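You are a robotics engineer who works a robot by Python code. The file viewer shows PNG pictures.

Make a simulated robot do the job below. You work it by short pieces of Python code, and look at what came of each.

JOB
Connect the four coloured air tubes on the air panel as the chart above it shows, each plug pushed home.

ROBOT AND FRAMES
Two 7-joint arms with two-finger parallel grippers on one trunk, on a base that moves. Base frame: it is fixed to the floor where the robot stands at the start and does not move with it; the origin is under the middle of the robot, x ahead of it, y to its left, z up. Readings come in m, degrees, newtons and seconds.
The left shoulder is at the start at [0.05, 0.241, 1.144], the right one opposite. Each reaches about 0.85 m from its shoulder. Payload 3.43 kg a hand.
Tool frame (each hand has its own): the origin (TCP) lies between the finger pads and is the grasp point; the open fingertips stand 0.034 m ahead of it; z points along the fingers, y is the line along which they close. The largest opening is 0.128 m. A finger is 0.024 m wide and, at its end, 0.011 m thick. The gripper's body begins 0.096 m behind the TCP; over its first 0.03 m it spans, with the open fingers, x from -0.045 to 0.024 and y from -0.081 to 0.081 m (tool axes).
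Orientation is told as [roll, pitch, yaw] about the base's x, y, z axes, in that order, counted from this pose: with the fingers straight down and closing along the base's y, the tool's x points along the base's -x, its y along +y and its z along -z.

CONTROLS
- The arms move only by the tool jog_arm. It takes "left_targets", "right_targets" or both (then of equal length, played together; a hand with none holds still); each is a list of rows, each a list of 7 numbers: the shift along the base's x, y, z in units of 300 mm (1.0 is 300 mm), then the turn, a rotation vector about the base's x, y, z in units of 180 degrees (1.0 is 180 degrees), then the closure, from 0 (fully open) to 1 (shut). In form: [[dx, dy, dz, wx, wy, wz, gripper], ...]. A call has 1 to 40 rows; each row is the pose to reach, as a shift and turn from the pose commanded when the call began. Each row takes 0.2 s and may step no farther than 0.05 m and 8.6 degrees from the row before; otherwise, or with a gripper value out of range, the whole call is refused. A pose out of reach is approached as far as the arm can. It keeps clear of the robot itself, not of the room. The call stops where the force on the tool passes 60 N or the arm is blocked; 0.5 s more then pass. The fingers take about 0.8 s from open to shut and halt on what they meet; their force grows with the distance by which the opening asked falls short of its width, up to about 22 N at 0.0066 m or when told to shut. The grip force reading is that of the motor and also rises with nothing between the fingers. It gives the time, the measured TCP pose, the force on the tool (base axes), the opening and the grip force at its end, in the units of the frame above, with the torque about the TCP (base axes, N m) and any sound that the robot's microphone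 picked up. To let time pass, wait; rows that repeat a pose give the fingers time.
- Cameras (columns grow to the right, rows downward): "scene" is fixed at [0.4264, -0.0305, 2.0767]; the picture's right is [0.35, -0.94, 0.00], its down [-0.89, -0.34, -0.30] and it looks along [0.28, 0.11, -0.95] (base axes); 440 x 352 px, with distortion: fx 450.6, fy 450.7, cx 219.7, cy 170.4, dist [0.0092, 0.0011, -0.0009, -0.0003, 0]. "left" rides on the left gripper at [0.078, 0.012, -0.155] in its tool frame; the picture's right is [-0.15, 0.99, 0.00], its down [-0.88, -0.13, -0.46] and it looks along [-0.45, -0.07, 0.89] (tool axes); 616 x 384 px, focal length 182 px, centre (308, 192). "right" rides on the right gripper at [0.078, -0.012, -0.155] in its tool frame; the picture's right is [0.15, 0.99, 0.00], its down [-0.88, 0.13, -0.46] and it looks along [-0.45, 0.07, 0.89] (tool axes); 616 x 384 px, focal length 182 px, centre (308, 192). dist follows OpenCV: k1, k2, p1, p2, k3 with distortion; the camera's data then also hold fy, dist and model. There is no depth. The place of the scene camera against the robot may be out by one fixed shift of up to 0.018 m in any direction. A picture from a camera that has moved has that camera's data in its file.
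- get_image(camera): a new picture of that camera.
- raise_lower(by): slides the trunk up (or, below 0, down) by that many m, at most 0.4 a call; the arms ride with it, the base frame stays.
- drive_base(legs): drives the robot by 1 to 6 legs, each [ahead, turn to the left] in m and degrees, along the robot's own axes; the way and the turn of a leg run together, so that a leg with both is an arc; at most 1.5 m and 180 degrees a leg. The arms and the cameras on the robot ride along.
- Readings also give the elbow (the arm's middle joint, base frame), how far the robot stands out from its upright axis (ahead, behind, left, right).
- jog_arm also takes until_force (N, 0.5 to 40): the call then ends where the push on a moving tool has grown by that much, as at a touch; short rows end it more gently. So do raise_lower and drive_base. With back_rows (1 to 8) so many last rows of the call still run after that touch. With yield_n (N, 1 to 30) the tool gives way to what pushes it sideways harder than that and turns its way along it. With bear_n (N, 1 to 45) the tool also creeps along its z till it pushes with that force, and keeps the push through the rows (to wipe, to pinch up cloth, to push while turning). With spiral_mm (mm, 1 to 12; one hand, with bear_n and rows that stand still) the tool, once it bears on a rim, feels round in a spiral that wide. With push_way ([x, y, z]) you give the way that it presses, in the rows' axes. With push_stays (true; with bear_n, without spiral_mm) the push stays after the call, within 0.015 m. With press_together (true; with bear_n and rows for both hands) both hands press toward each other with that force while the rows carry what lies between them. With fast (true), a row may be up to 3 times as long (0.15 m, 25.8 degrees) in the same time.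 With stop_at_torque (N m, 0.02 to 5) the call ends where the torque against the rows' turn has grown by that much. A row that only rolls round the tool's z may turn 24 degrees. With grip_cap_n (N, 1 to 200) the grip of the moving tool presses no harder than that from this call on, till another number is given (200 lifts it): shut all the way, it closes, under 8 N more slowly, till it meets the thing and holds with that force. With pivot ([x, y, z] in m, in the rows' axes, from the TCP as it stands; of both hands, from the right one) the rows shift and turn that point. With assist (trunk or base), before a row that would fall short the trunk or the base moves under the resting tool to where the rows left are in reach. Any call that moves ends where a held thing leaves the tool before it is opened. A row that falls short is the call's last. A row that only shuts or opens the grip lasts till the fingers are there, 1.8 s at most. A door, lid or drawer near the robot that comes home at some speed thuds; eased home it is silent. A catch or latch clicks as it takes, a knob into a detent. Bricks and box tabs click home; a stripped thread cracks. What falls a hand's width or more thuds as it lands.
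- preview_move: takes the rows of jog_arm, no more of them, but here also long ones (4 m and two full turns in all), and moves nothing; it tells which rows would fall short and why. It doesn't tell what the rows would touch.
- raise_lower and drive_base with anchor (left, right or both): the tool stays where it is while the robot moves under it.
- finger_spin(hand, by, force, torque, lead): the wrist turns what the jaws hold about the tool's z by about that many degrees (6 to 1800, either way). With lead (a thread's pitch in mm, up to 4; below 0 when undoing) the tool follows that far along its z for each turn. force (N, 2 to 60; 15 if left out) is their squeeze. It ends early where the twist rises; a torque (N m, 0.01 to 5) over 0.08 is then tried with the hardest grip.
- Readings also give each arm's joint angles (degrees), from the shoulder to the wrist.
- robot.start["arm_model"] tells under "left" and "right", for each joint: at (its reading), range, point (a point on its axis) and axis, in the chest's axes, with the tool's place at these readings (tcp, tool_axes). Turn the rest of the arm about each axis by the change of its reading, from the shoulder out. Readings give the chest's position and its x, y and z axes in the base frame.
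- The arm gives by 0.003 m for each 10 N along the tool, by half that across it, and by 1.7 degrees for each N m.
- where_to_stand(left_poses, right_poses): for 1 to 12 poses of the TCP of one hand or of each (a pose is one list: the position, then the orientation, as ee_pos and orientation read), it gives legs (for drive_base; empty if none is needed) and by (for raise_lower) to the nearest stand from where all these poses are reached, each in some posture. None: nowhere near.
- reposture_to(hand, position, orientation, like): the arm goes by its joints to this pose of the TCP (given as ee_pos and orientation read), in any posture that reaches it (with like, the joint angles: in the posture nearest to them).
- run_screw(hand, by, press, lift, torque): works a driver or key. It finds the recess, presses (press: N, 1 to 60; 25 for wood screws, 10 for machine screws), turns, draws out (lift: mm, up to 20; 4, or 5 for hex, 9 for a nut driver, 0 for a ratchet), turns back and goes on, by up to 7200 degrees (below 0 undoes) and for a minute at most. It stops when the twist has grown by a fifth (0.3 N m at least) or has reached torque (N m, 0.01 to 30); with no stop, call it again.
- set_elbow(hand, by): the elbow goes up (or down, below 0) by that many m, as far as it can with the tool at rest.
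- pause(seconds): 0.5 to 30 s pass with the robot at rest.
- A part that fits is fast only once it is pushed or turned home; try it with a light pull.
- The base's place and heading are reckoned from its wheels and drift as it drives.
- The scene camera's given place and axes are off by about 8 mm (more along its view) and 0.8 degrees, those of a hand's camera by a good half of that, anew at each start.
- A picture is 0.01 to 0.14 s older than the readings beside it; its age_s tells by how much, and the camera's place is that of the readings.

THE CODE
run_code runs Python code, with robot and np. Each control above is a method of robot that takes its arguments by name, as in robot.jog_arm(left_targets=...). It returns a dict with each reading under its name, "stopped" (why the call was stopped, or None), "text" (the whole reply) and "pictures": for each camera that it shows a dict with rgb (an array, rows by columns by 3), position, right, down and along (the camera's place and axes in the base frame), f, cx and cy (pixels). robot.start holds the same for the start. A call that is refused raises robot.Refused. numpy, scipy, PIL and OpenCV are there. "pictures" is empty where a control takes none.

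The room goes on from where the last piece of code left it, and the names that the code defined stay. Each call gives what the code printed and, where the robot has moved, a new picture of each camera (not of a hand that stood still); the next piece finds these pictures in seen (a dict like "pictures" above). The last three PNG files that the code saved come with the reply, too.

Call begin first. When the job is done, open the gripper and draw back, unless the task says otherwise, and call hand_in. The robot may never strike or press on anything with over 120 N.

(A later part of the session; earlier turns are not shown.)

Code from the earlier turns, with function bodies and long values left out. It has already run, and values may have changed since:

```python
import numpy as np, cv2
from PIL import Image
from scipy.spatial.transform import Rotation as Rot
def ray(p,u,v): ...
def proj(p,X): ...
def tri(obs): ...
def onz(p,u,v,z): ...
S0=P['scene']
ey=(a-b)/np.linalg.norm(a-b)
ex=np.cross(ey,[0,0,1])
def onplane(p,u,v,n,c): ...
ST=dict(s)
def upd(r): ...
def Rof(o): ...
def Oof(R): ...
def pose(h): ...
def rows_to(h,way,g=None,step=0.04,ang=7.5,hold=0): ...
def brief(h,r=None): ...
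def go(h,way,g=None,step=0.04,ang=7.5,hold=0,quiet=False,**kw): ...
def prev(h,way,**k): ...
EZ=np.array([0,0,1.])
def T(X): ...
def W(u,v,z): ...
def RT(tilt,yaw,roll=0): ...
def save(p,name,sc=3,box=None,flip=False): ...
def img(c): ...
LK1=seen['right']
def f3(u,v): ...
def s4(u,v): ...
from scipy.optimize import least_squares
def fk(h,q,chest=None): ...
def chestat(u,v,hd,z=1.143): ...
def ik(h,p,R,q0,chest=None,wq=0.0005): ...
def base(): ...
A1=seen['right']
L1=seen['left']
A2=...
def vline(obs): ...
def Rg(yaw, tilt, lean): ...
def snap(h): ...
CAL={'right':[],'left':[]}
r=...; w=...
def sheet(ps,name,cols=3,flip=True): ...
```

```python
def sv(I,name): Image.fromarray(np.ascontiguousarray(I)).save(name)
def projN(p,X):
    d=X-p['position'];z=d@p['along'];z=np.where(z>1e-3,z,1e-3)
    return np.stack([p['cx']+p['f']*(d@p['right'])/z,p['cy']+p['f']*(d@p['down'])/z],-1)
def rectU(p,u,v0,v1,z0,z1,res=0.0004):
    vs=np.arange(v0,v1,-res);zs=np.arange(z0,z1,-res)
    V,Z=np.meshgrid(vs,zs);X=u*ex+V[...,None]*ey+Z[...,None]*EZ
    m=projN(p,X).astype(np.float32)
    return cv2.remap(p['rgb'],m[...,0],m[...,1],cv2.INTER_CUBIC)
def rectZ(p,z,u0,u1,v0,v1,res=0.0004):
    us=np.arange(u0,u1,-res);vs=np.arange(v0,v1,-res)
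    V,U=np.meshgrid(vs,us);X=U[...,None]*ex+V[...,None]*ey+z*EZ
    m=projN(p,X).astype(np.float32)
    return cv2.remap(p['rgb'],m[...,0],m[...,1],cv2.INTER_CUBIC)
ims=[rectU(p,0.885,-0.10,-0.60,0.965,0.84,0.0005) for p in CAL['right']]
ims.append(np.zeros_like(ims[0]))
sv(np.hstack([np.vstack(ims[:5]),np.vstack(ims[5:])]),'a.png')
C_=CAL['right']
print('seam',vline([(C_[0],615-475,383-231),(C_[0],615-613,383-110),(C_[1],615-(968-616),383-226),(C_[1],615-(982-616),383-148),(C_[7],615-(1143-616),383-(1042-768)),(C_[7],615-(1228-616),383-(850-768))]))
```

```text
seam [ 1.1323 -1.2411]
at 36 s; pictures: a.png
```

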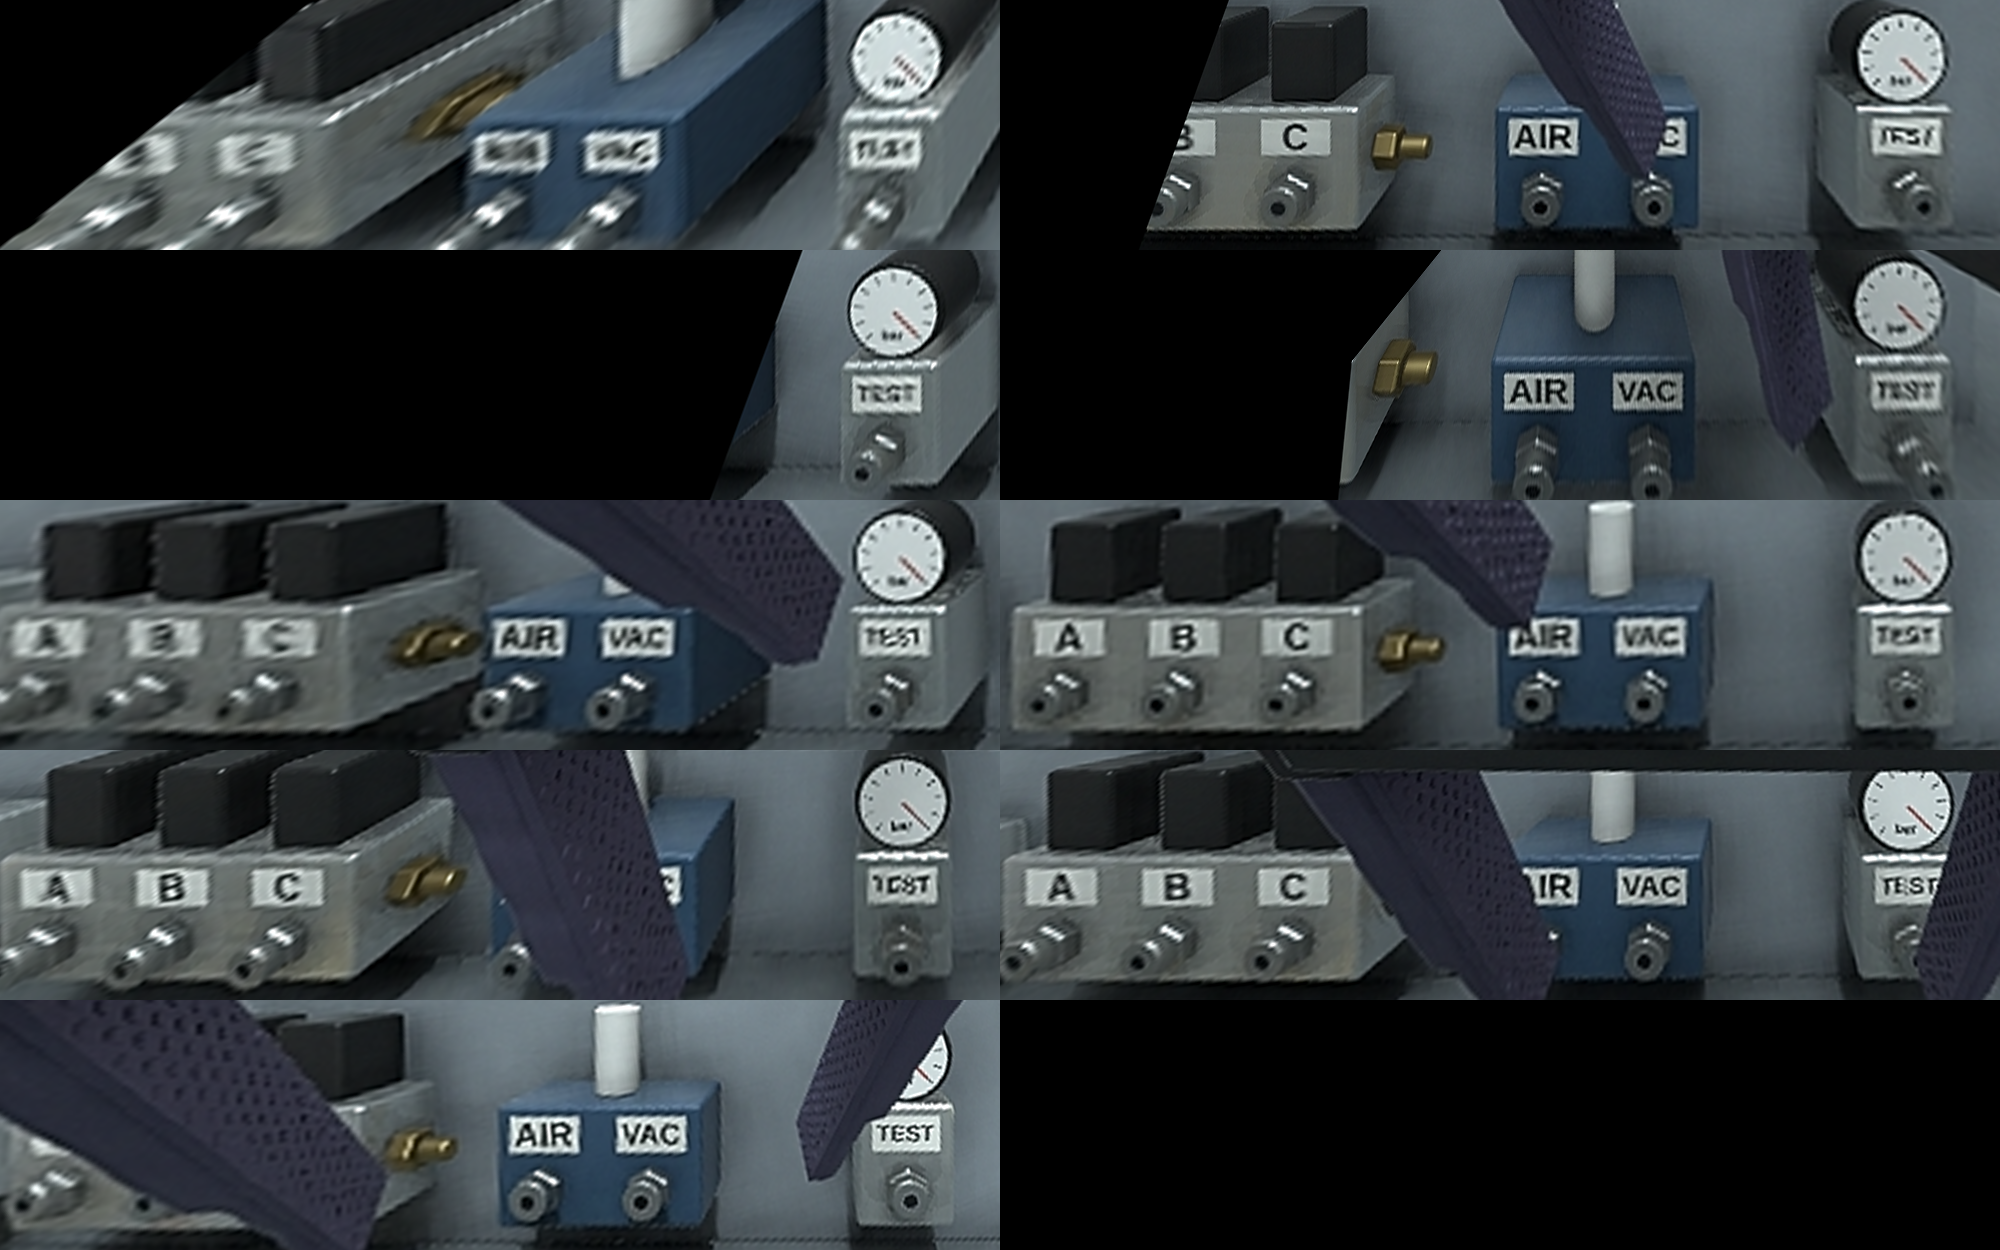

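```python
def gray(I): return cv2.cvtColor(I,cv2.COLOR_RGB2GRAY).astype(np.float32)
RES=0.0005
def patchU(p,c,hw,hh,res=RES):
    vs=c[1]-np.arange(-hw,hw+1)*res;zs=c[2]-np.arange(-hh,hh+1)*res
    V,Z=np.meshgrid(vs,zs);X=c[0]*ex+V[...,None]*ey+Z[...,None]*EZ
    m=projN(p,X).astype(np.float32)
    return cv2.remap(p['rgb'],m[...,0],m[...,1],cv2.INTER_CUBIC)
def match(p,c,tm,sr=24,res=RES):
    hh,hw=tm.shape[0]//2,tm.shape[1]//2
    I=cv2.GaussianBlur(gray(patchU(p,c,hw+sr,hh+sr,res)),(0,0),1.2)
    S=cv2.matchTemplate(I,cv2.GaussianBlur(tm,(0,0),1.2),cv2.TM_CCOEFF_NORMED)
    j,i=np.unravel_index(S.argmax(),S.shape)
    if not(0<i<2*sr and 0<j<2*sr): return None,0
    di=0.5*(S[j,i-1]-S[j,i+1])/(S[j,i-1]-2*S[j,i]+S[j,i+1]);dj=0.5*(S[j-1,i]-S[j+1,i])/(S[j-1,i]-2*S[j,i]+S[j+1,i])
    return projN(p,W(c[0],c[1]-(i+di-sr)*res,c[2]-(j+dj-sr)*res)),float(S.max())
FE={};TM={}
for nm,(vi,x,y,hw,hh) in {'TEST':(3,902,136,40,24),'dial':(3,902,52,44,44),'VAC':(4,650,134,42,24),'AIR':(4,544,134,42,24),'A':(8,60,137,42,24),'B':(8,177,137,42,24),'C':(8,294,137,42,24)}.items():
    FE[nm]=np.array([0.885,-0.10-x*RES,0.965-y*RES]);TM[nm]=gray(patchU(C_[vi],FE[nm],hw,hh))
def collect(ps,thr=0.8,sr=24,names=None):
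    ob=[]
    for i,p in enumerate(ps):
        for nm in (names or FE):
            px,sc=match(p,FE[nm],TM[nm],sr)
            if sc>thr: ob.append((i,nm,px,sc))
    return ob
def corr(p,x):
    q=dict(p);Rc=np.stack([p['right'],p['down'],p['along']],1)
    U,_,Vt=np.linalg.svd(Rc);Rc=U@Vt
    R2=Rc@Rot.from_rotvec(x[:3]).as_matrix()
    q['right'],q['down'],q['along']=R2.T;q['position']=p['position']+Rc@x[3:6]
    if len(x)>6: q['f']=p['f']*(1+x[6])
    return q
def BA(ps,ob,fit_f=False):
    names=sorted({o[1] for o in ob});n0=7 if fit_f else 6
    def f(x):
        cs=[corr(p,x[:n0]) for p in ps];Xs={n:W(*x[n0+3*i:n0+3+3*i]) for i,n in enumerate(names)}
        return np.r_[np.concatenate([projN(cs[i],Xs[n])-px for i,n,px,_ in ob])/0.3,x[:3]/0.012,x[3:6]/0.005]
    x0=np.r_[np.zeros(n0),np.concatenate([FE[n] for n in names])]
    r=least_squares(f,x0,loss='soft_l1',x_scale=0.001)
    sd=np.sqrt(np.diag(np.linalg.pinv(r.jac.T@r.jac)))
    print('rms px',np.sqrt(np.mean((r.fun[:-6]*0.3)**2)),'rot deg',np.degrees(r.x[:3]),np.degrees(sd[:3]),'t',r.x[3:n0],sd[3:n0])
    return r.x[:n0],{n:r.x[n0+3*i:n0+3+3*i] for i,n in enumerate(names)},r.fun[:-6].reshape(-1,2)*0.3
ob=collect(C_);print([(o[0],o[1],round(o[3],2)) for o in ob])
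xr,Xs,res=BA(C_,ob);print(Xs)
for o,e in zip(ob,res): print(o[0],o[1],e.round(2),end='; ')
x2,Xs2,res=BA(C_,ob,True)
```

```text
[(0, 'dial', 0.93), (1, 'TEST', 0.89), (1, 'dial', 0.96), (2, 'TEST', 0.87), (2, 'dial', 0.95), (2, 'VAC', 0.92), (2, 'AIR', 0.91), (2, 'A', 0.89), (2, 'B', 0.83), (2, 'C', 0.88), (3, 'TEST', 1.0), (3, 'dial', 1.0), (3, 'A', 0.96), (3, 'B', 0.97), (3, 'C', 0.97), (4, 'TEST', 0.85), (4, 'VAC', 1.0), (4, 'AIR', 1.0), (5, 'TEST', 0.87), (5, 'dial', 0.94), (5, 'AIR', 0.97), (5, 'C', 0.96), (6, 'TEST', 0.9), (6, 'dial', 0.93), (6, 'VAC', 0.97), (6, 'AIR', 0.94), (7, 'TEST', 0.84), (7, 'dial', 0.96), (7, 'VAC', 0.94), (7, 'AIR', 0.81), (7, 'A', 0.96), (7, 'B', 0.95), (7, 'C', 0.96), (8, 'dial', 0.87), (8, 'VAC', 0.98), (8, 'A', 1.0), (8, 'B', 1.0), (8, 'C', 1.0)]
rms px 0.24909106249195276 rot deg [ 0.1984 -0.1312  0.1053] [0.1185 0.1024 0.0525] t [0.0018 0.0012 0.0046] [0.0006 0.0009 0.0008]
{'A': array([ 0.8809, -0.1426,  0.8993]), 'AIR': array([ 0.8821, -0.3729,  0.8992]), 'B': array([ 0.8806, -0.1988,  0.8994]), 'C': array([ 0.8809, -0.2543,  0.8993]), 'TEST': array([ 0.8823, -0.5498,  0.898 ]), 'VAC': array([ 0.8818, -0.4247,  0.899 ]), 'dial': array([ 0.8862, -0.5499,  0.9362])}
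0 dial [-0.48 -0.43]; 1 TEST [0.32 0.15]; 1 dial [0.41 0.14]; 2 TEST [-0.45 -0.11]; 2 dial [-0.42 -0.15]; 2 VAC [-0.25 -0.04]; 2 AIR [-0.38 -0.08]; 2 A [-0.13 -0.08]; 2 B [-0.14 -0.08]; 2 C [-0.18 -0.01]; 3 TEST [ 0.1  -0.44]; 3 dial [-0.12 -0.73]; 3 A [ 0.06 -0.24]; 3 B [-0.01 -0.33]; 3 C [-0.03 -0.26]; 4 TEST [-0.33 -0.44]; 4 VAC [-0.07 -0.12]; 4 AIR [0.01 0.06]; 5 TEST [-0.01  0.07]; 5 dial [-0.29  0.21]; 5 AIR [0.22 0.03]; 5 C [-0.04 -0.1 ]; 6 TEST [0.27 0.15]; 6 dial [0.06 0.15]; 6 VAC [-0.19 -0.  ]; 6 AIR [-0.21  0.  ]; 7 TEST [0.46 0.22]; 7 dial [ 0.22 -0.05]; 7 VAC [0.14 0.06]; 7 AIR [0.29 0.21]; 7 A [0.03 0.14]; 7 B [-0.    0.15]; 7 C [0.02 0.16]; 8 dial [0.69 0.34]; 8 VAC [0.49 0.26]; 8 A [-0.01  0.1 ]; 8 B [0.07 0.14]; 8 C [0.16 0.25]; rms px 0.23957798356107893 rot deg [ 0.1874 -0.0012  0.1196] [0.1146 0.1226 0.0519] t [0.0011 0.0016 0.0027 0.0082] [0.0006 0.001  0.0014 0.0047]
at 36 s; pictures: none, as the robot has not moved
```

```python
XC={'right':xr,'left':np.zeros(6)}
FE.update(Xs)
CC=[corr(p,xr) for p in C_]
def holetm(r_in=0.0032,r_out=0.0065,res=RES):
    n=int(r_out/res);y,x=np.mgrid[-n:n+1,-n:n+1];r=np.hypot(x,y)*res
    return np.clip((r-r_in)/0.001+0.5,0,1).astype(np.float32)
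HT=holetm(0.003,0.005)
PORT={}
for nm in ['TEST','VAC','AIR','C','B','A']:
    c=np.array([0.864,FE[nm][1],0.870]);obs=[]
    for i,p in enumerate(CC):
        px,sc=match(p,c,HT,8)
        if sc>0.85: obs.append((p,*px));
    if len(obs)>=2:
        X,e=tri(obs);PORT[nm]=T(X);print(nm,T(X),e)
ims=[np.hstack([patchU(CC[i],np.array([0.864,FE[nm][1],0.870]),60,60,0.00025) for i in range(9)]) for nm in ['TEST','VAC','AIR','C']]
sv(np.vstack(ims),'a.png')
ims=[rectZ(CC[i],0.824,0.735,0.665,-0.21,-0.31,0.0002) for i in (3,4,7,8)]
ims2=[rectZ(CC[i],0.824,0.87,0.80,-0.18,-0.28,0.0002) for i in (3,4,5,8)]
sv(np.vstack([np.hstack([a[:350,:500] for a in ims]),np.hstack([a[:350,:500] for a in ims2])]),'b.png')
save(C_[8],'c.png',8,(430,10,616,200),flip=True)
```

```text
at 36 s; pictures: a.png, b.png, c.png
```

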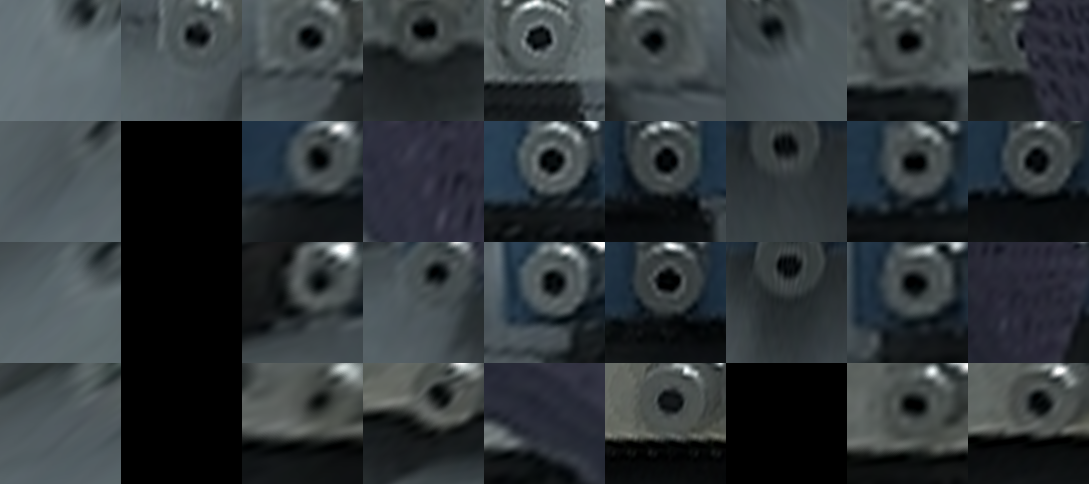

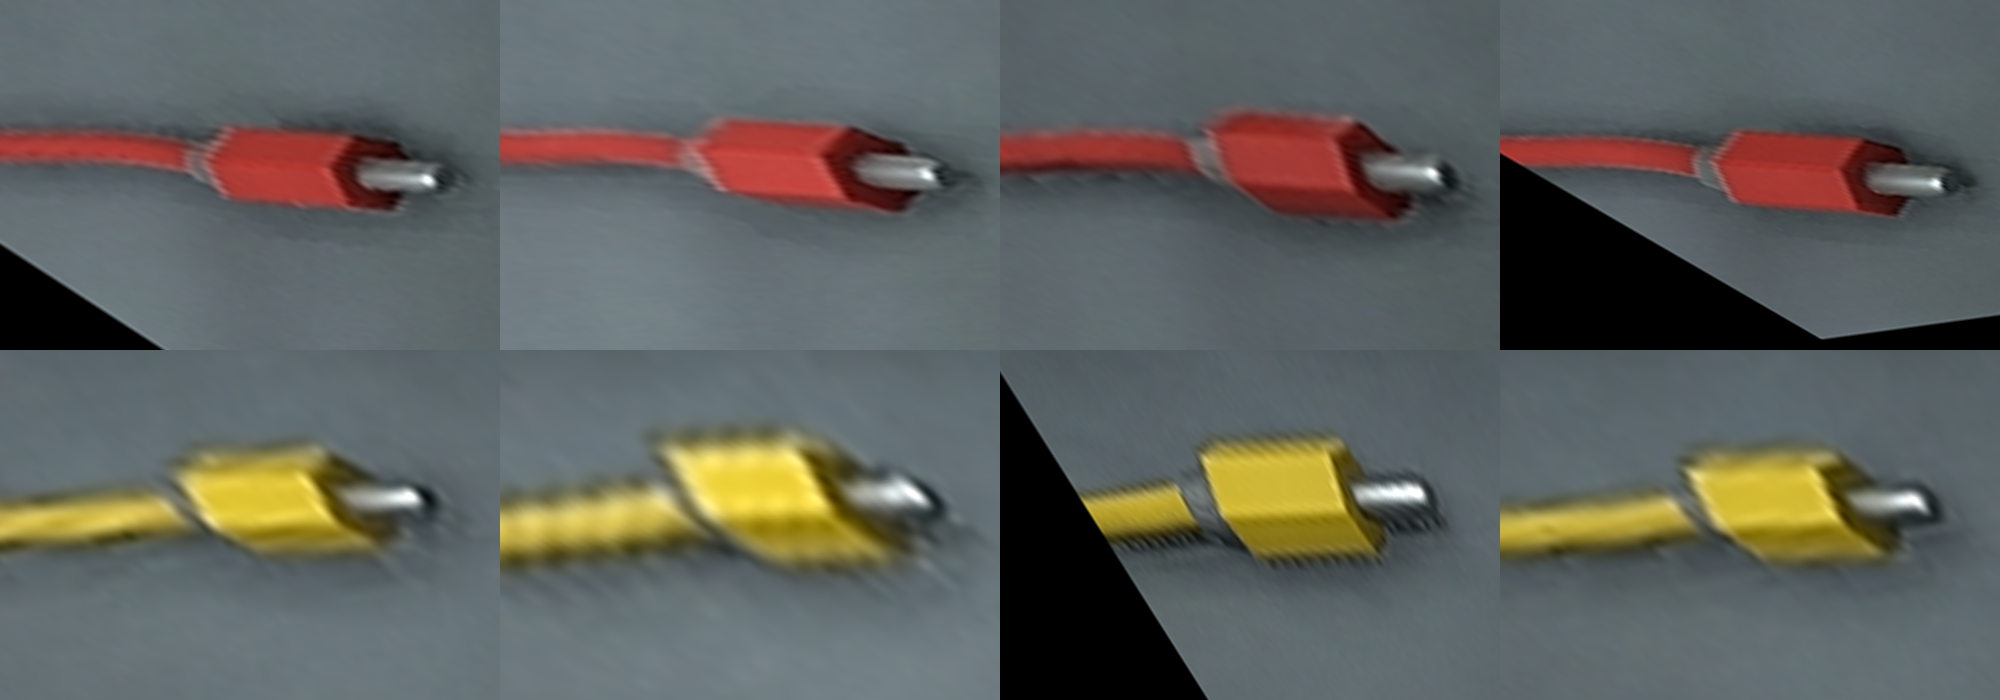

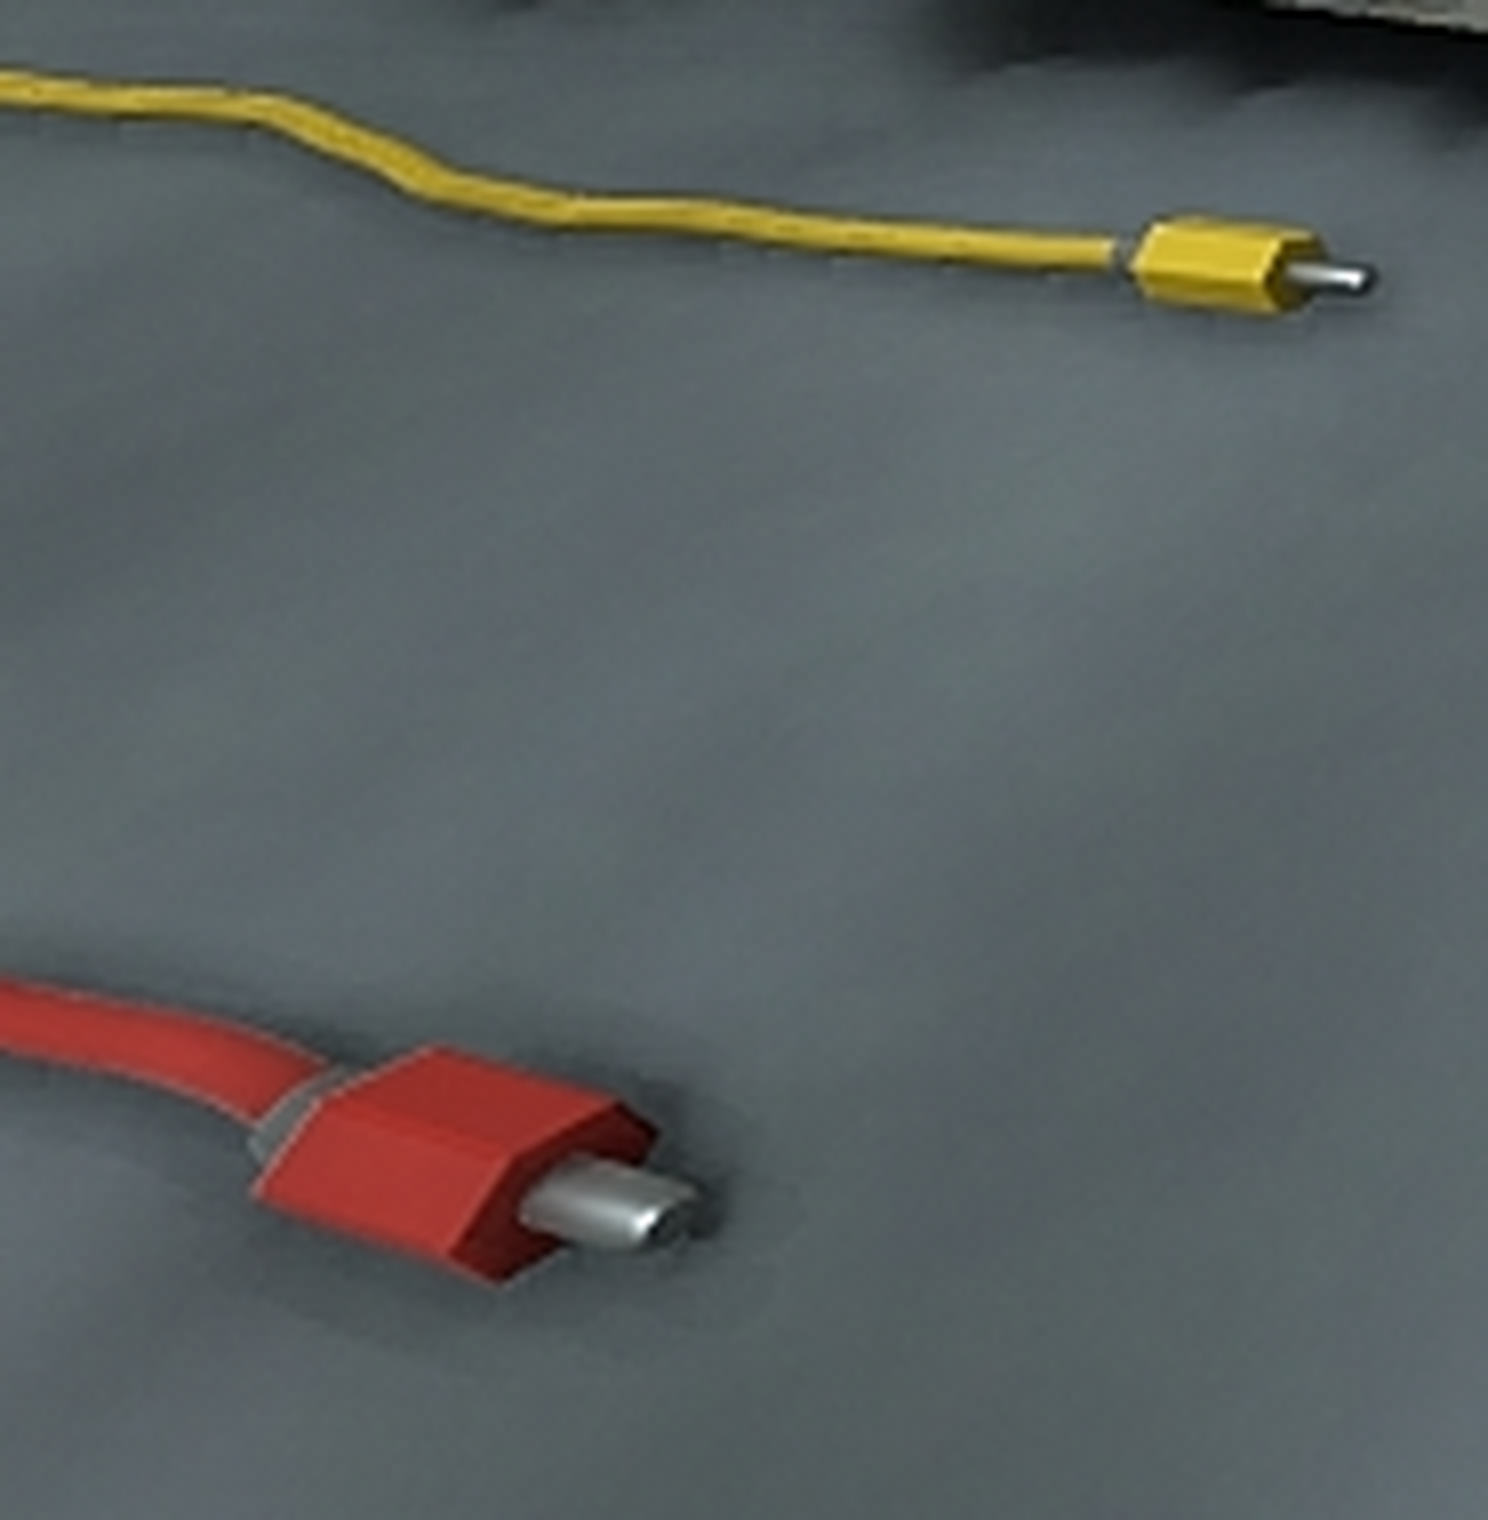

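```python
def findport(ps,c,thr=0.8,sr=8):
    obs=[]
    for p in ps:
        px,sc=match(p,np.array(c),HT,sr)
        if sc>thr: obs.append((p,*px))
    return obs
for nm in ['TEST','VAC','AIR','C','B','A']:
    obs=findport(CC,[0.869,FE[nm][1],0.874],sr=6)
    if len(obs)>=2:
        X,e=tri(obs);PORT[nm]=T(X);print(nm,T(X),e)
ims=[np.hstack([patchU(CC[i],PORT[nm],60,60,0.00025) for i in range(9)]) for nm in PORT]
sv(np.vstack(ims),'a.png')
# stem tip of red / yellow
def tipobs(i,u0,v0,x,y): return (CC[i],*projN(CC[i],W(u0-y*0.0002,v0-x*0.0002,0.824)))
print(T(tri([tipobs(3,.735,-.21,440,180),tipobs(4,.735,-.21,441,176),tipobs(7,.735,-.21,447,178),tipobs(8,.735,-.21,451,184)])[0]))
print(T(tri([tipobs(3,.87,-.18,428,149),tipobs(4,.87,-.18,430,148),tipobs(5,.87,-.18,429,146),tipobs(8,.87,-.18,430,153)])[0]))
```

```text
TEST [ 0.8682 -0.5497  0.8729] [0.0006, 0.0007, 0.0006, 0.0005, 0.0006, 0.0005, 0.001]
VAC [ 0.8668 -0.4257  0.8734] [0.0004, 0.0003, 0.0005, 0.0003, 0.0006]
AIR [ 0.8672 -0.3733  0.8734] [0.0003, 0.0004, 0.0002, 0.0001, 0.0004]
C [ 0.8673 -0.2536  0.873 ] [0.0004, 0.0001, 0.0003]
A [ 0.8696 -0.1398  0.8714] [0.0002, 0.0002]
[ 0.6985 -0.3009  0.8258]
[ 0.8397 -0.2664  0.8245]
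at 36 s; pictures: a.png
```

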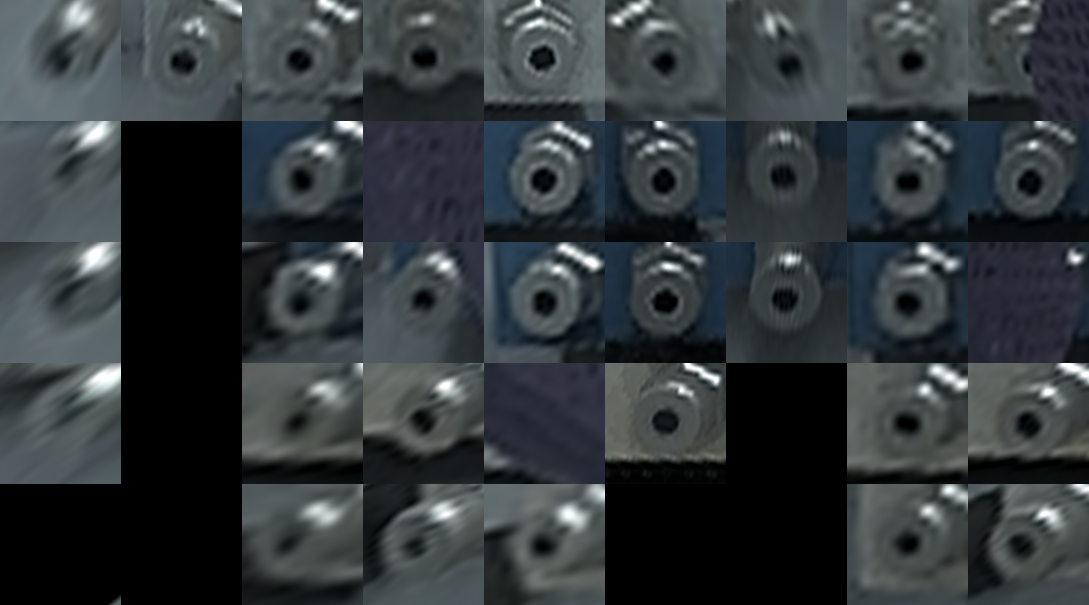

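```python
def toolray(p,u,v):
    o,d=ray(p,u,v);return p['Rt'].T@(o-p['tcp']),p['Rt'].T@d
def toolpt(p,u,v,ax,val):
    o,d=toolray(p,u,v);return o+d*(val-o[ax])/d[ax]
p=CC[8]
for nm,a in {'plateL_back':(325,226),'plateL_front':(445,370),'plateR_back':(1585,372),'plateR_front':(1405,466),'bodyL':(305,182),'bodyL2':(130,0),'bodyR':(1580,300),'bodyR2':(1847,88),'carrL':(392,315),'carrR':(1510,432)}.items():
    print(nm,toolpt(p,*f3(*a),0,0.024))
for nm,a,y in [('tipL near',(741,627),0.064),('tipL far',(760,573),0.064),('tipR near',(1107,681),-0.064),('tipR far',(1105,620),-0.064),('baseL near',(545,378),0.064),('baseL far',(655,385),0.064)]:
    print(nm,toolpt(p,*f3(*a),1,y))
r=go('right',[(W(0.76,-0.66,0.95),RT(0,-45))],g=1.0,hold=4)
pc=corr(snap('right'),xr);save(pc,'a.png',5,(180,100,460,300),flip=True)
```

```text
plateL_back [ 0.024   0.0622 -0.1163]
plateL_front [ 0.024   0.0651 -0.0963]
plateR_back [ 0.024  -0.0671 -0.1135]
plateR_front [ 0.024  -0.0621 -0.0982]
bodyL [ 0.024   0.0596 -0.1209]
bodyL2 [ 0.024   0.0602 -0.1339]
bodyR [ 0.024  -0.0597 -0.1204]
bodyR2 [ 0.024  -0.0605 -0.1351]
carrL [ 0.024   0.0649 -0.1051]
carrR [ 0.024  -0.0678 -0.1052]
tipL near [0.013  0.064  0.0296]
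tipL far [-0.0096  0.064   0.0314]
tipR near [ 0.0144 -0.064   0.0287]
tipR far [-0.0087 -0.064   0.0305]
baseL near [ 0.0122  0.064  -0.0839]
baseL far [-0.0109  0.064  -0.0602]
right t 38.3 stop: None uvz [ 0.7627 -0.6609  0.953 ] ori [  0.      -0.5    -45.1229] F [ 0.8 -0.8  0.4] w 0.0002 gf 16.8 q [102.6, 44.6, -98.0, 93.0, -81.4, 90.5, -86.7] elb [ 0.543 -0.87   1.184]
at 38 s; pictures: scene, right, a.png
```

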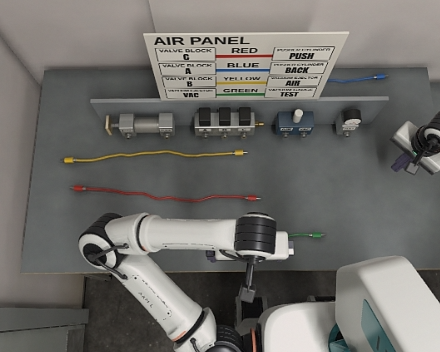

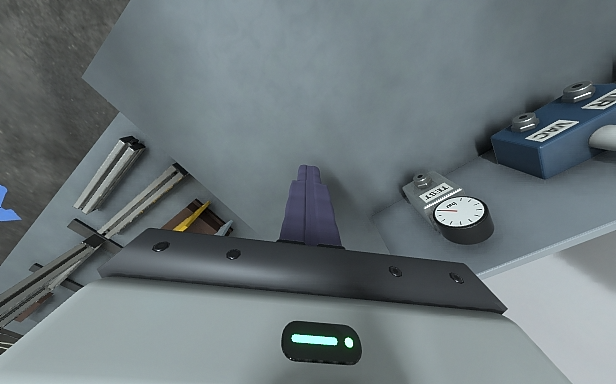

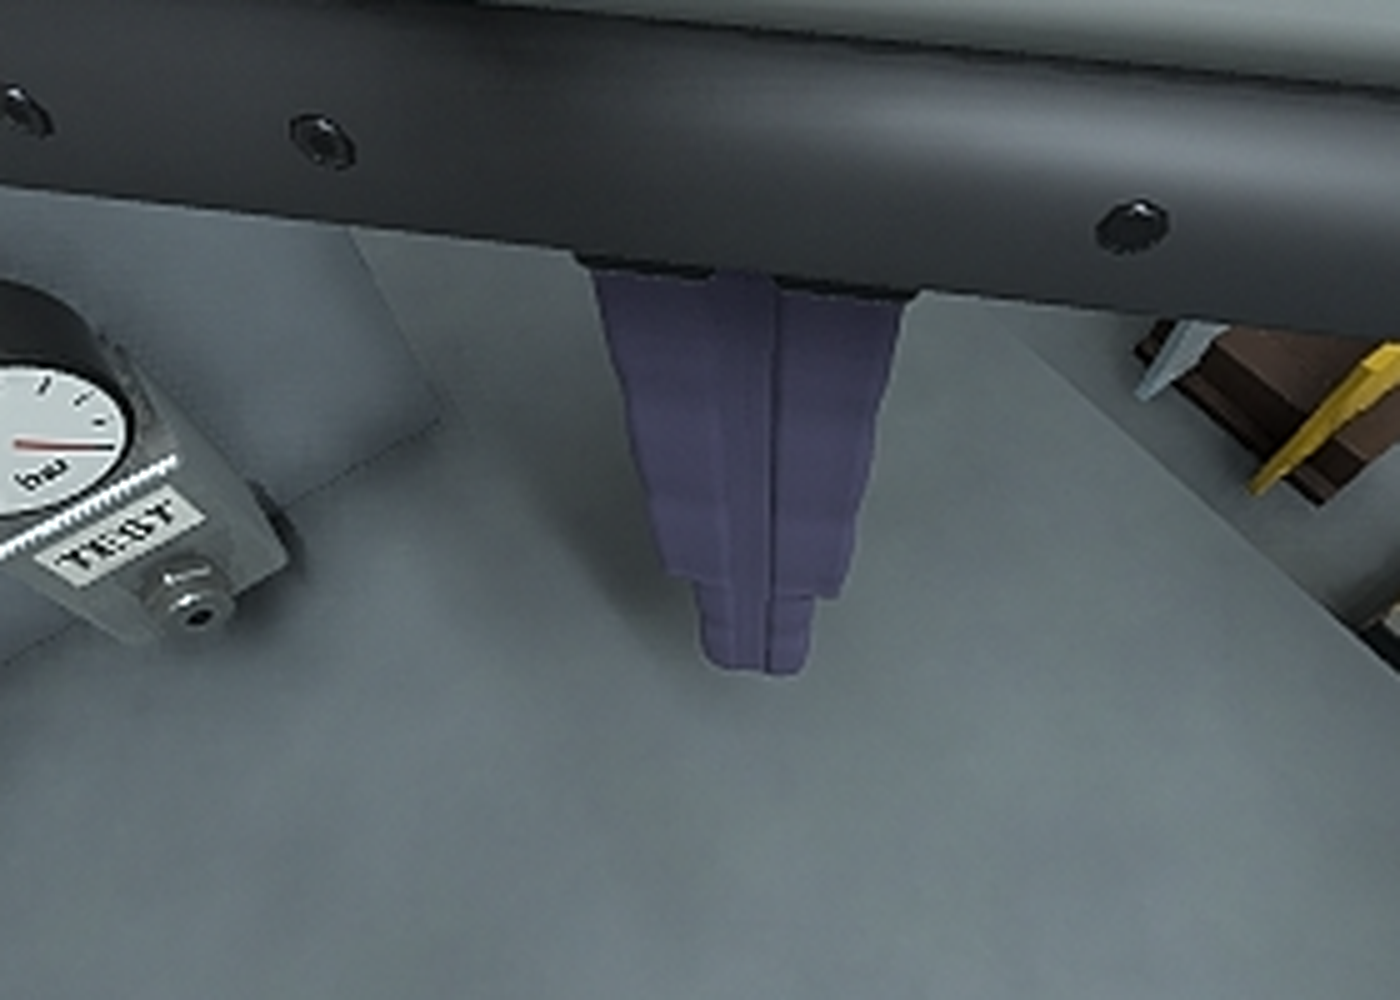

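```python
r=go('right',[(W(0.76,-0.66,0.868),RT(0,-45))],hold=2)
r=go('right',[(W(0.76,-0.66,0.842),RT(0,-45))],step=0.0015,until_force=2.5);print(r['text'][:200])
r=upd(robot.pause(seconds=0.6));brief('right',r)
r=go('right',[(W(0.76,-0.66,0.95),RT(0,-45))],hold=2)
```

```text
right t 39.4 stop: None uvz [ 0.7607 -0.6597  0.8672] ori [  0.       0.2    -44.7229] F [ 0.6 -0.7 -0.1] w 0.0002 gf 16.9 q [93.7, 44.6, -100.8, 93.4, -87.6, 81.6, -86.5] elb [ 0.551 -0.869  1.146]
right t 42.1 stop: stopped in row 11 (right hand): the force on the tool changed by as much as was asked; the commanded pose now lies on the row's line, as far along as the tool got uvz [ 0.7574 -0.6601  0.8535] ori [  0.1      0.3    -45.2229] F [ 0.5 -0.6  1. ] w 0.0002 gf 17.0 q [92.1, 44.6, -101.8, 93.6, -89.0, 79.5, -85.7] elb [ 0.553 -0.87   1.143]
t: 42.1
left_ee_pos: [0.5571, -0.043, 1.1363]
left_orientation: [0.0, 0.0, 21.4]
left_ft_force: [1.1, 0.2, -0.2]
left_wrist_torque: [0.04, 0.0, -0.03]
left_gripper_width: 0.128
left_grip_force: 0.0
le
right t 42.8 stop: None uvz [ 0.7575 -0.6602  0.8536] ori [  0.1      0.3    -45.2229] F [ 0.5  0.1 -0.4] w 0.0002 gf 16.8 q [92.1, 44.6, -101.8, 93.6, -88.9, 79.5, -85.7] elb [ 0.553 -0.87   1.143]
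right t 43.9 stop: None uvz [ 0.7589 -0.6591  0.9502] ori [  0.      -0.2    -44.7229] F [-0.3  0.7 -0.5] w 0.0002 gf 16.6 q [100.7, 44.9, -96.5, 93.6, -82.6, 90.8, -86.6] elb [ 0.546 -0.869  1.179]
at 44 s; pictures: scene
```

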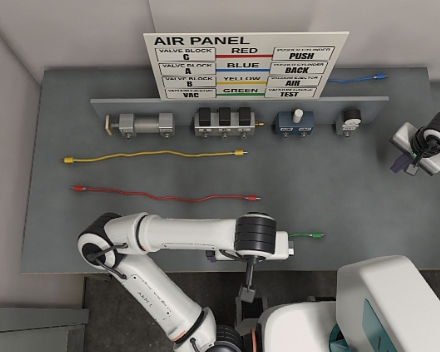

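```python
def gw(w): return float(np.clip(1-w/0.128,0,1))
r=go('right',[(W(0.74,-0.78,1.08),Rg(-90,0,18))],g=gw(0.032),hold=2)
r=upd(robot.drive_base(legs=[[0.04,0],[0,30]],anchor='right'));brief('right',r);brief('left',r);print(base(),r['stands out'])
```

```text
right t 46.0 stop: None uvz [ 0.7418 -0.7784  1.0812] ori [ 18.2      0.1    -90.1229] F [ 0.1  0.1 -0.5] w 0.032 gf 0.0 q [115.7, 67.2, -90.6, 104.2, -85.5, 95.6, -52.3] elb [ 0.441 -0.947  1.2  ]
right t 52.0 stop: None uvz [ 0.7391 -0.7814  1.081 ] ori [ 17.8      0.3    -90.5229] F [ 0.   0.1 -0.3] w 0.032 gf 0.1 q [105.3, 119.9, -59.2, 126.0, -80.4, 115.5, -54.4] elb [ 0.486 -0.92   1.109]
left t 52.0 stop: None uvz [ 0.4208 -0.1453  1.1372] ori [-0.1     0.1    30.0771] F [-0.  -0.6 -0.1] w 0.128 gf 0.0 q [111.6, 45.4, -56.8, 126.4, -44.7, 115.5, -83.3] elb [0.304 0.093 1.231]
(array([ 0.3051, -0.4252]), np.float64(30.0)) [0.327, 0.28, 0.52, 0.581]
at 52 s; pictures: scene, right, left
```

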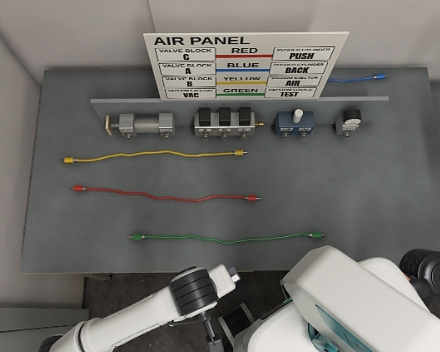

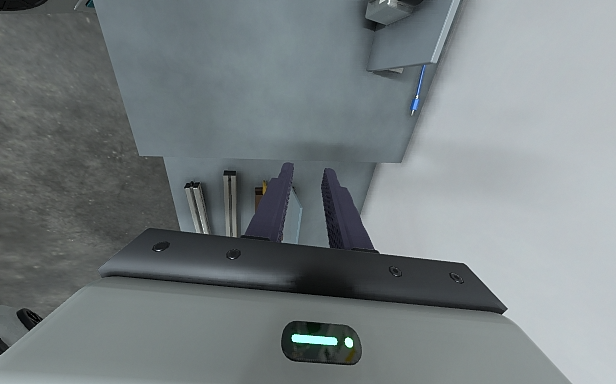

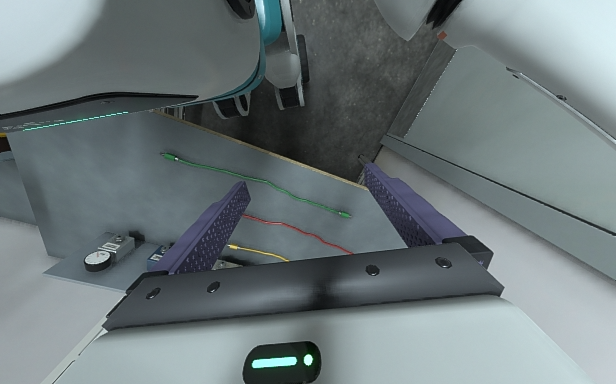

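```python
def csnap(h): return corr(snap(h),XC[h])
p=csnap('right');print('blue',T(onz(p,415,104,0.826)),'BR',T(onz(p,402,163,0.819)),'panel end',T(onz(p,367,70,0.819)))
RB=Rg(-90,0,18)
w=[(W(0.98,-0.72,1.02),RB),(W(1.03,-0.70,0.97),RB)]
r=prev('right',w,step=0.03)
if 'every row' in r['text']:
    r=go('right',w,step=0.03,hold=2);B3=csnap('right');save(B3,'a.png',3,flip=True)
    sv(rectZ(B3,0.826,1.15,0.92,-0.5,-0.8,0.00025),'b.png')
```

```text
blue [ 1.0916 -0.6799  0.826 ] BR [ 1.1295 -0.8351  0.819 ] panel end [ 0.9378 -0.6334  0.819 ]
every row is in reach
right t 54.9 stop: None uvz [ 1.0301 -0.7013  0.9686] ori [ 18.      -0.1    -90.2229] F [ 1.3  0.3 -0.3] w 0.032 gf 0.1 q [72.8, 76.3, -57.5, 77.4, -106.3, 88.7, -61.9] elb [ 0.693 -0.822  1.121]
at 55 s; pictures: scene, right, a.png, b.png
```

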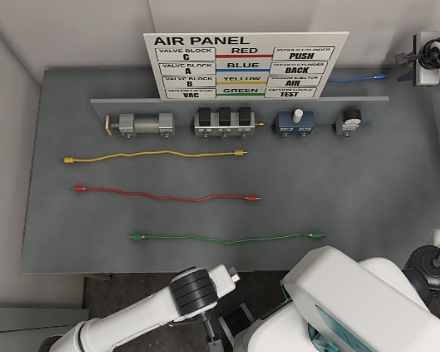

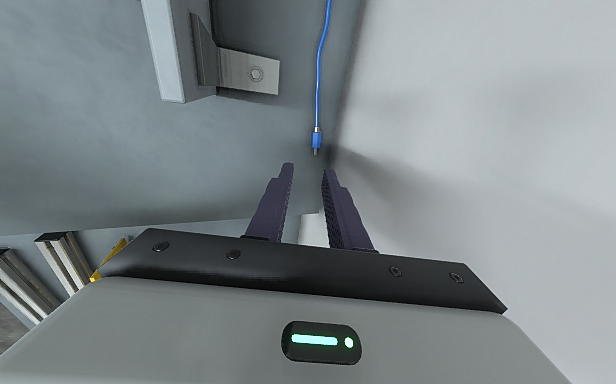

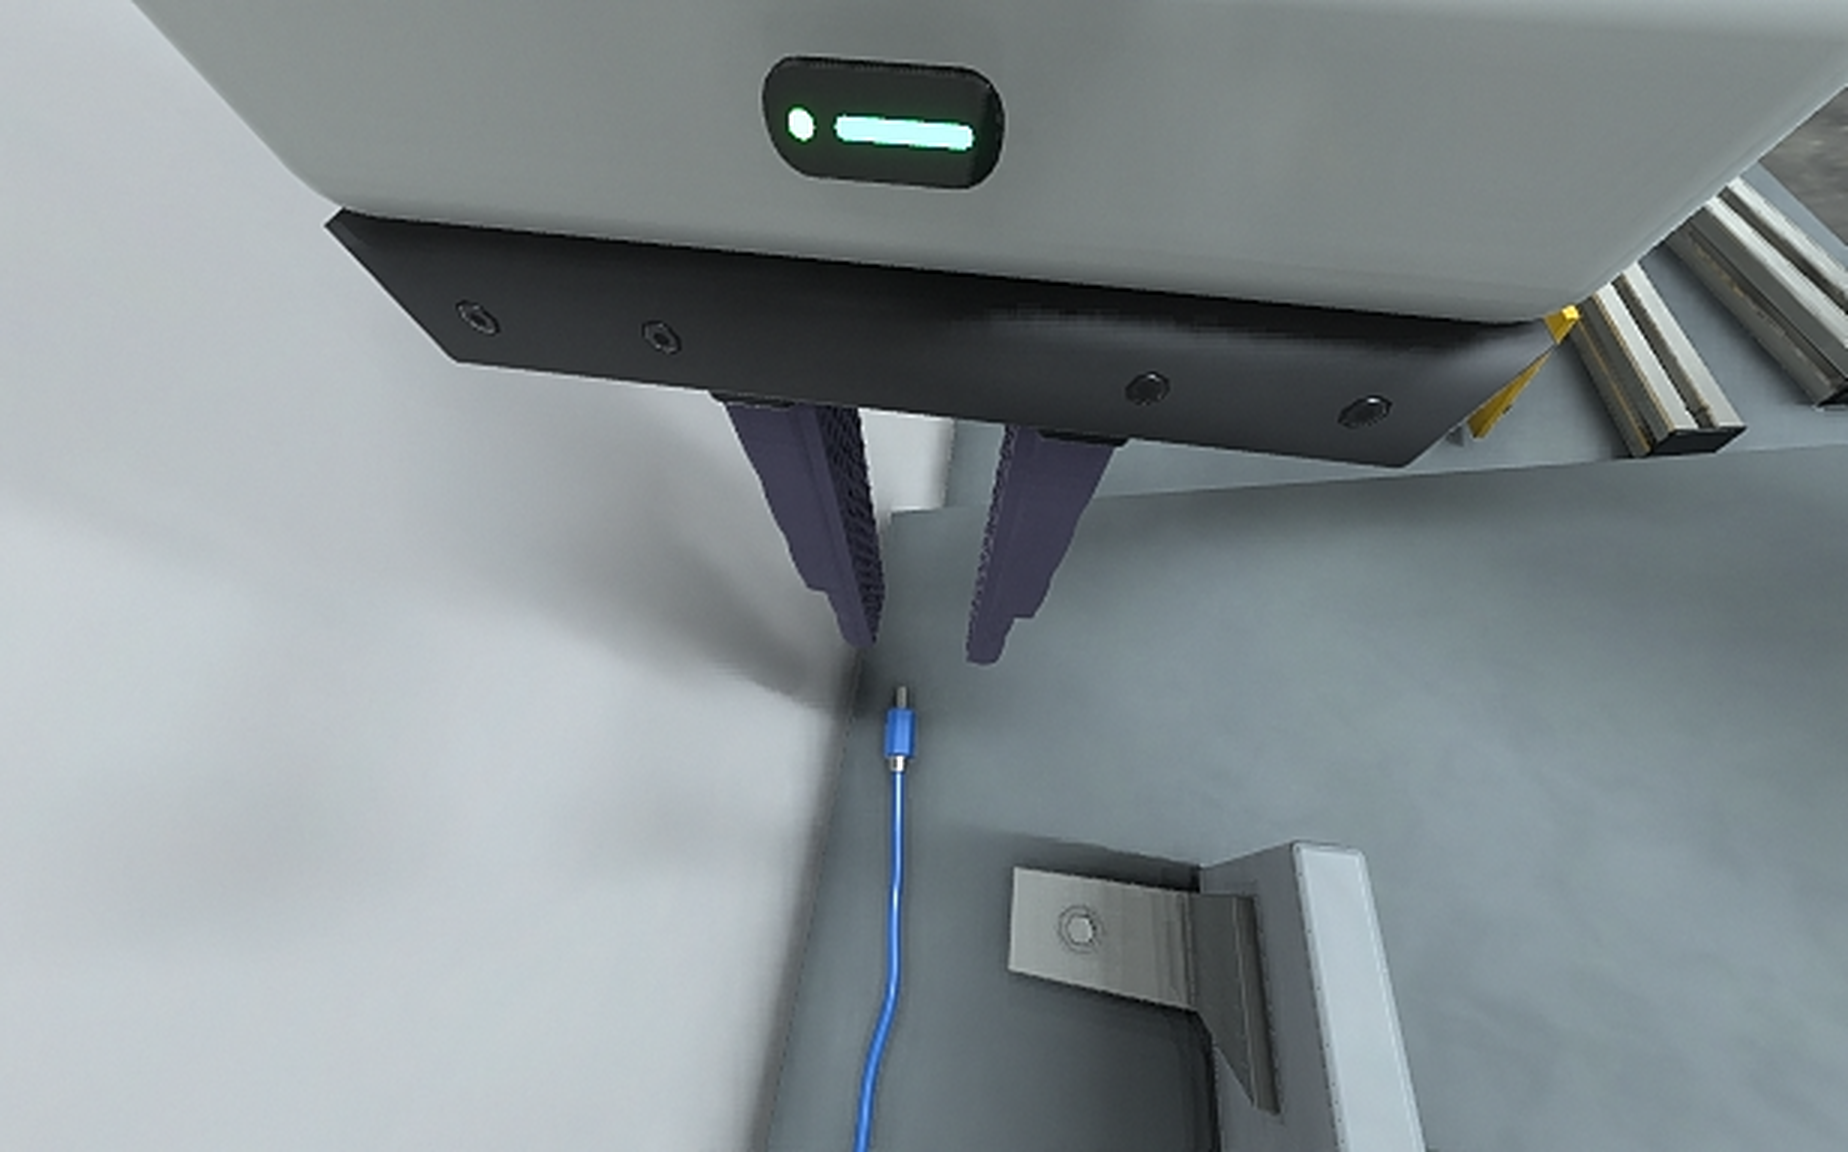

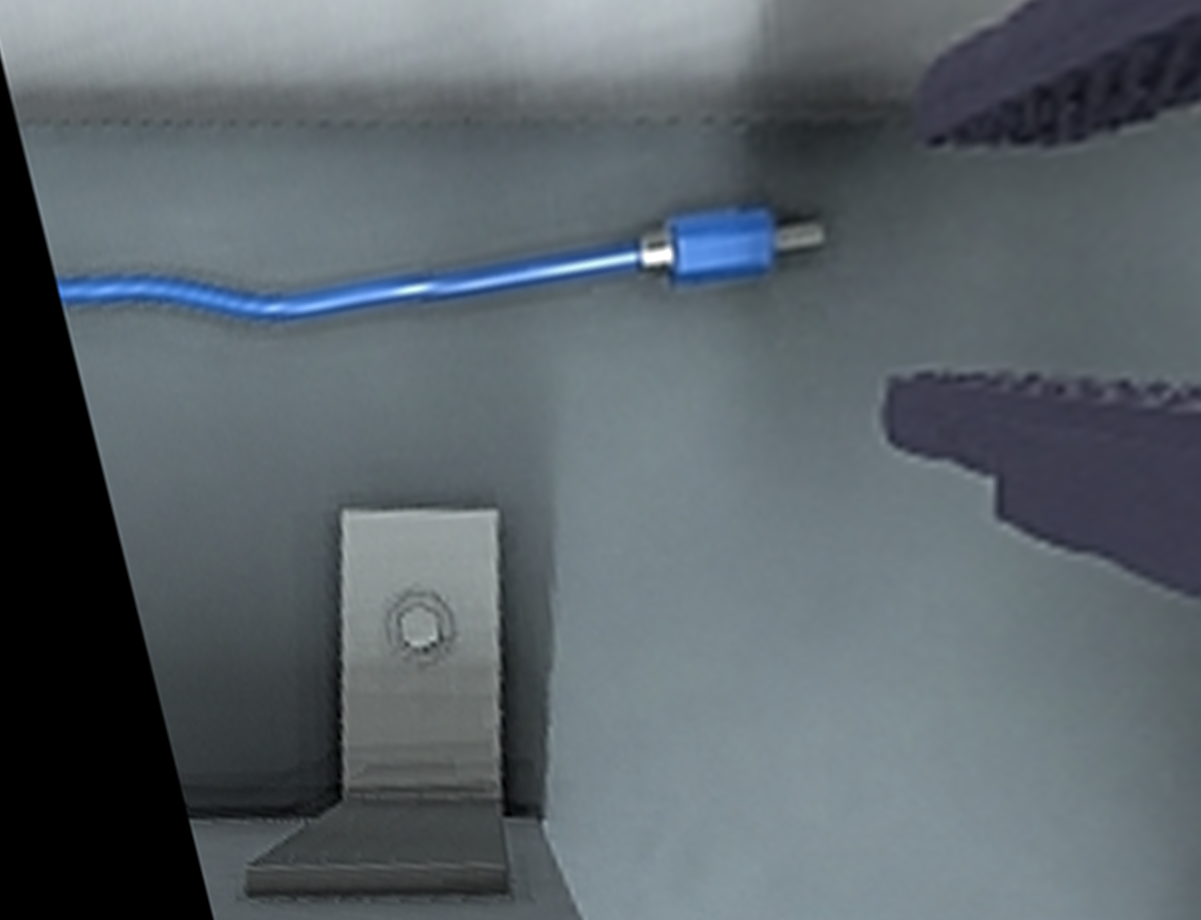

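```python
def fine(h,p,R,tol=0.0007,n=3,quiet=False,**kw):
    for i in range(n):
        a,B=pose(h)
        if np.linalg.norm(a-p)<tol and np.degrees(np.linalg.norm(Rot.from_matrix(B@R.T).as_rotvec()))<0.5: break
        r=go(h,[(p,R)],hold=2,quiet=True,step=0.01,**kw)
        if r['stopped']: print(r['stopped']);break
    if not quiet: brief(h)
RB=Rg(-84,0,18)
tipc=W(1.0885,-0.680,0.8265)
pg=tipc-0.034*RB[:,2]
r=go('right',[(pg+W(-0.02,0,0.07),RB)],g=gw(0.027),step=0.02,hold=1)
r=go('right',[(pg+W(-0.004,0,0.02),RB)],step=0.005,hold=1,until_force=4)
B4=csnap('right');save(B4,'a.png',6,(220,90,400,260),flip=True);sv(rectZ(B4,0.826,1.15,1.02,-0.6,-0.76,0.0002),'b.png');print(T(pg))
```

```text
right t 56.0 stop: None uvz [ 1.0585 -0.6793  0.9304] ori [ 17.9     -1.7    -84.1229] F [-0.6  0.1  0. ] w 0.0271 gf 0.1 q [71.1, 70.0, -59.2, 70.1, -108.7, 83.7, -69.0] elb [ 0.712 -0.802  1.11 ]
right t 58.6 stop: None uvz [ 1.0733 -0.6781  0.8796] ori [ 17.9     -1.7    -84.1229] F [ 0.2  0.5 -0.1] w 0.0271 gf 0.1 q [66.6, 66.8, -60.5, 63.9, -109.1, 76.5, -70.9] elb [ 0.72  -0.784  1.093]
[ 1.078  -0.68    0.8588]
at 59 s; pictures: scene, right, a.png, b.png
```

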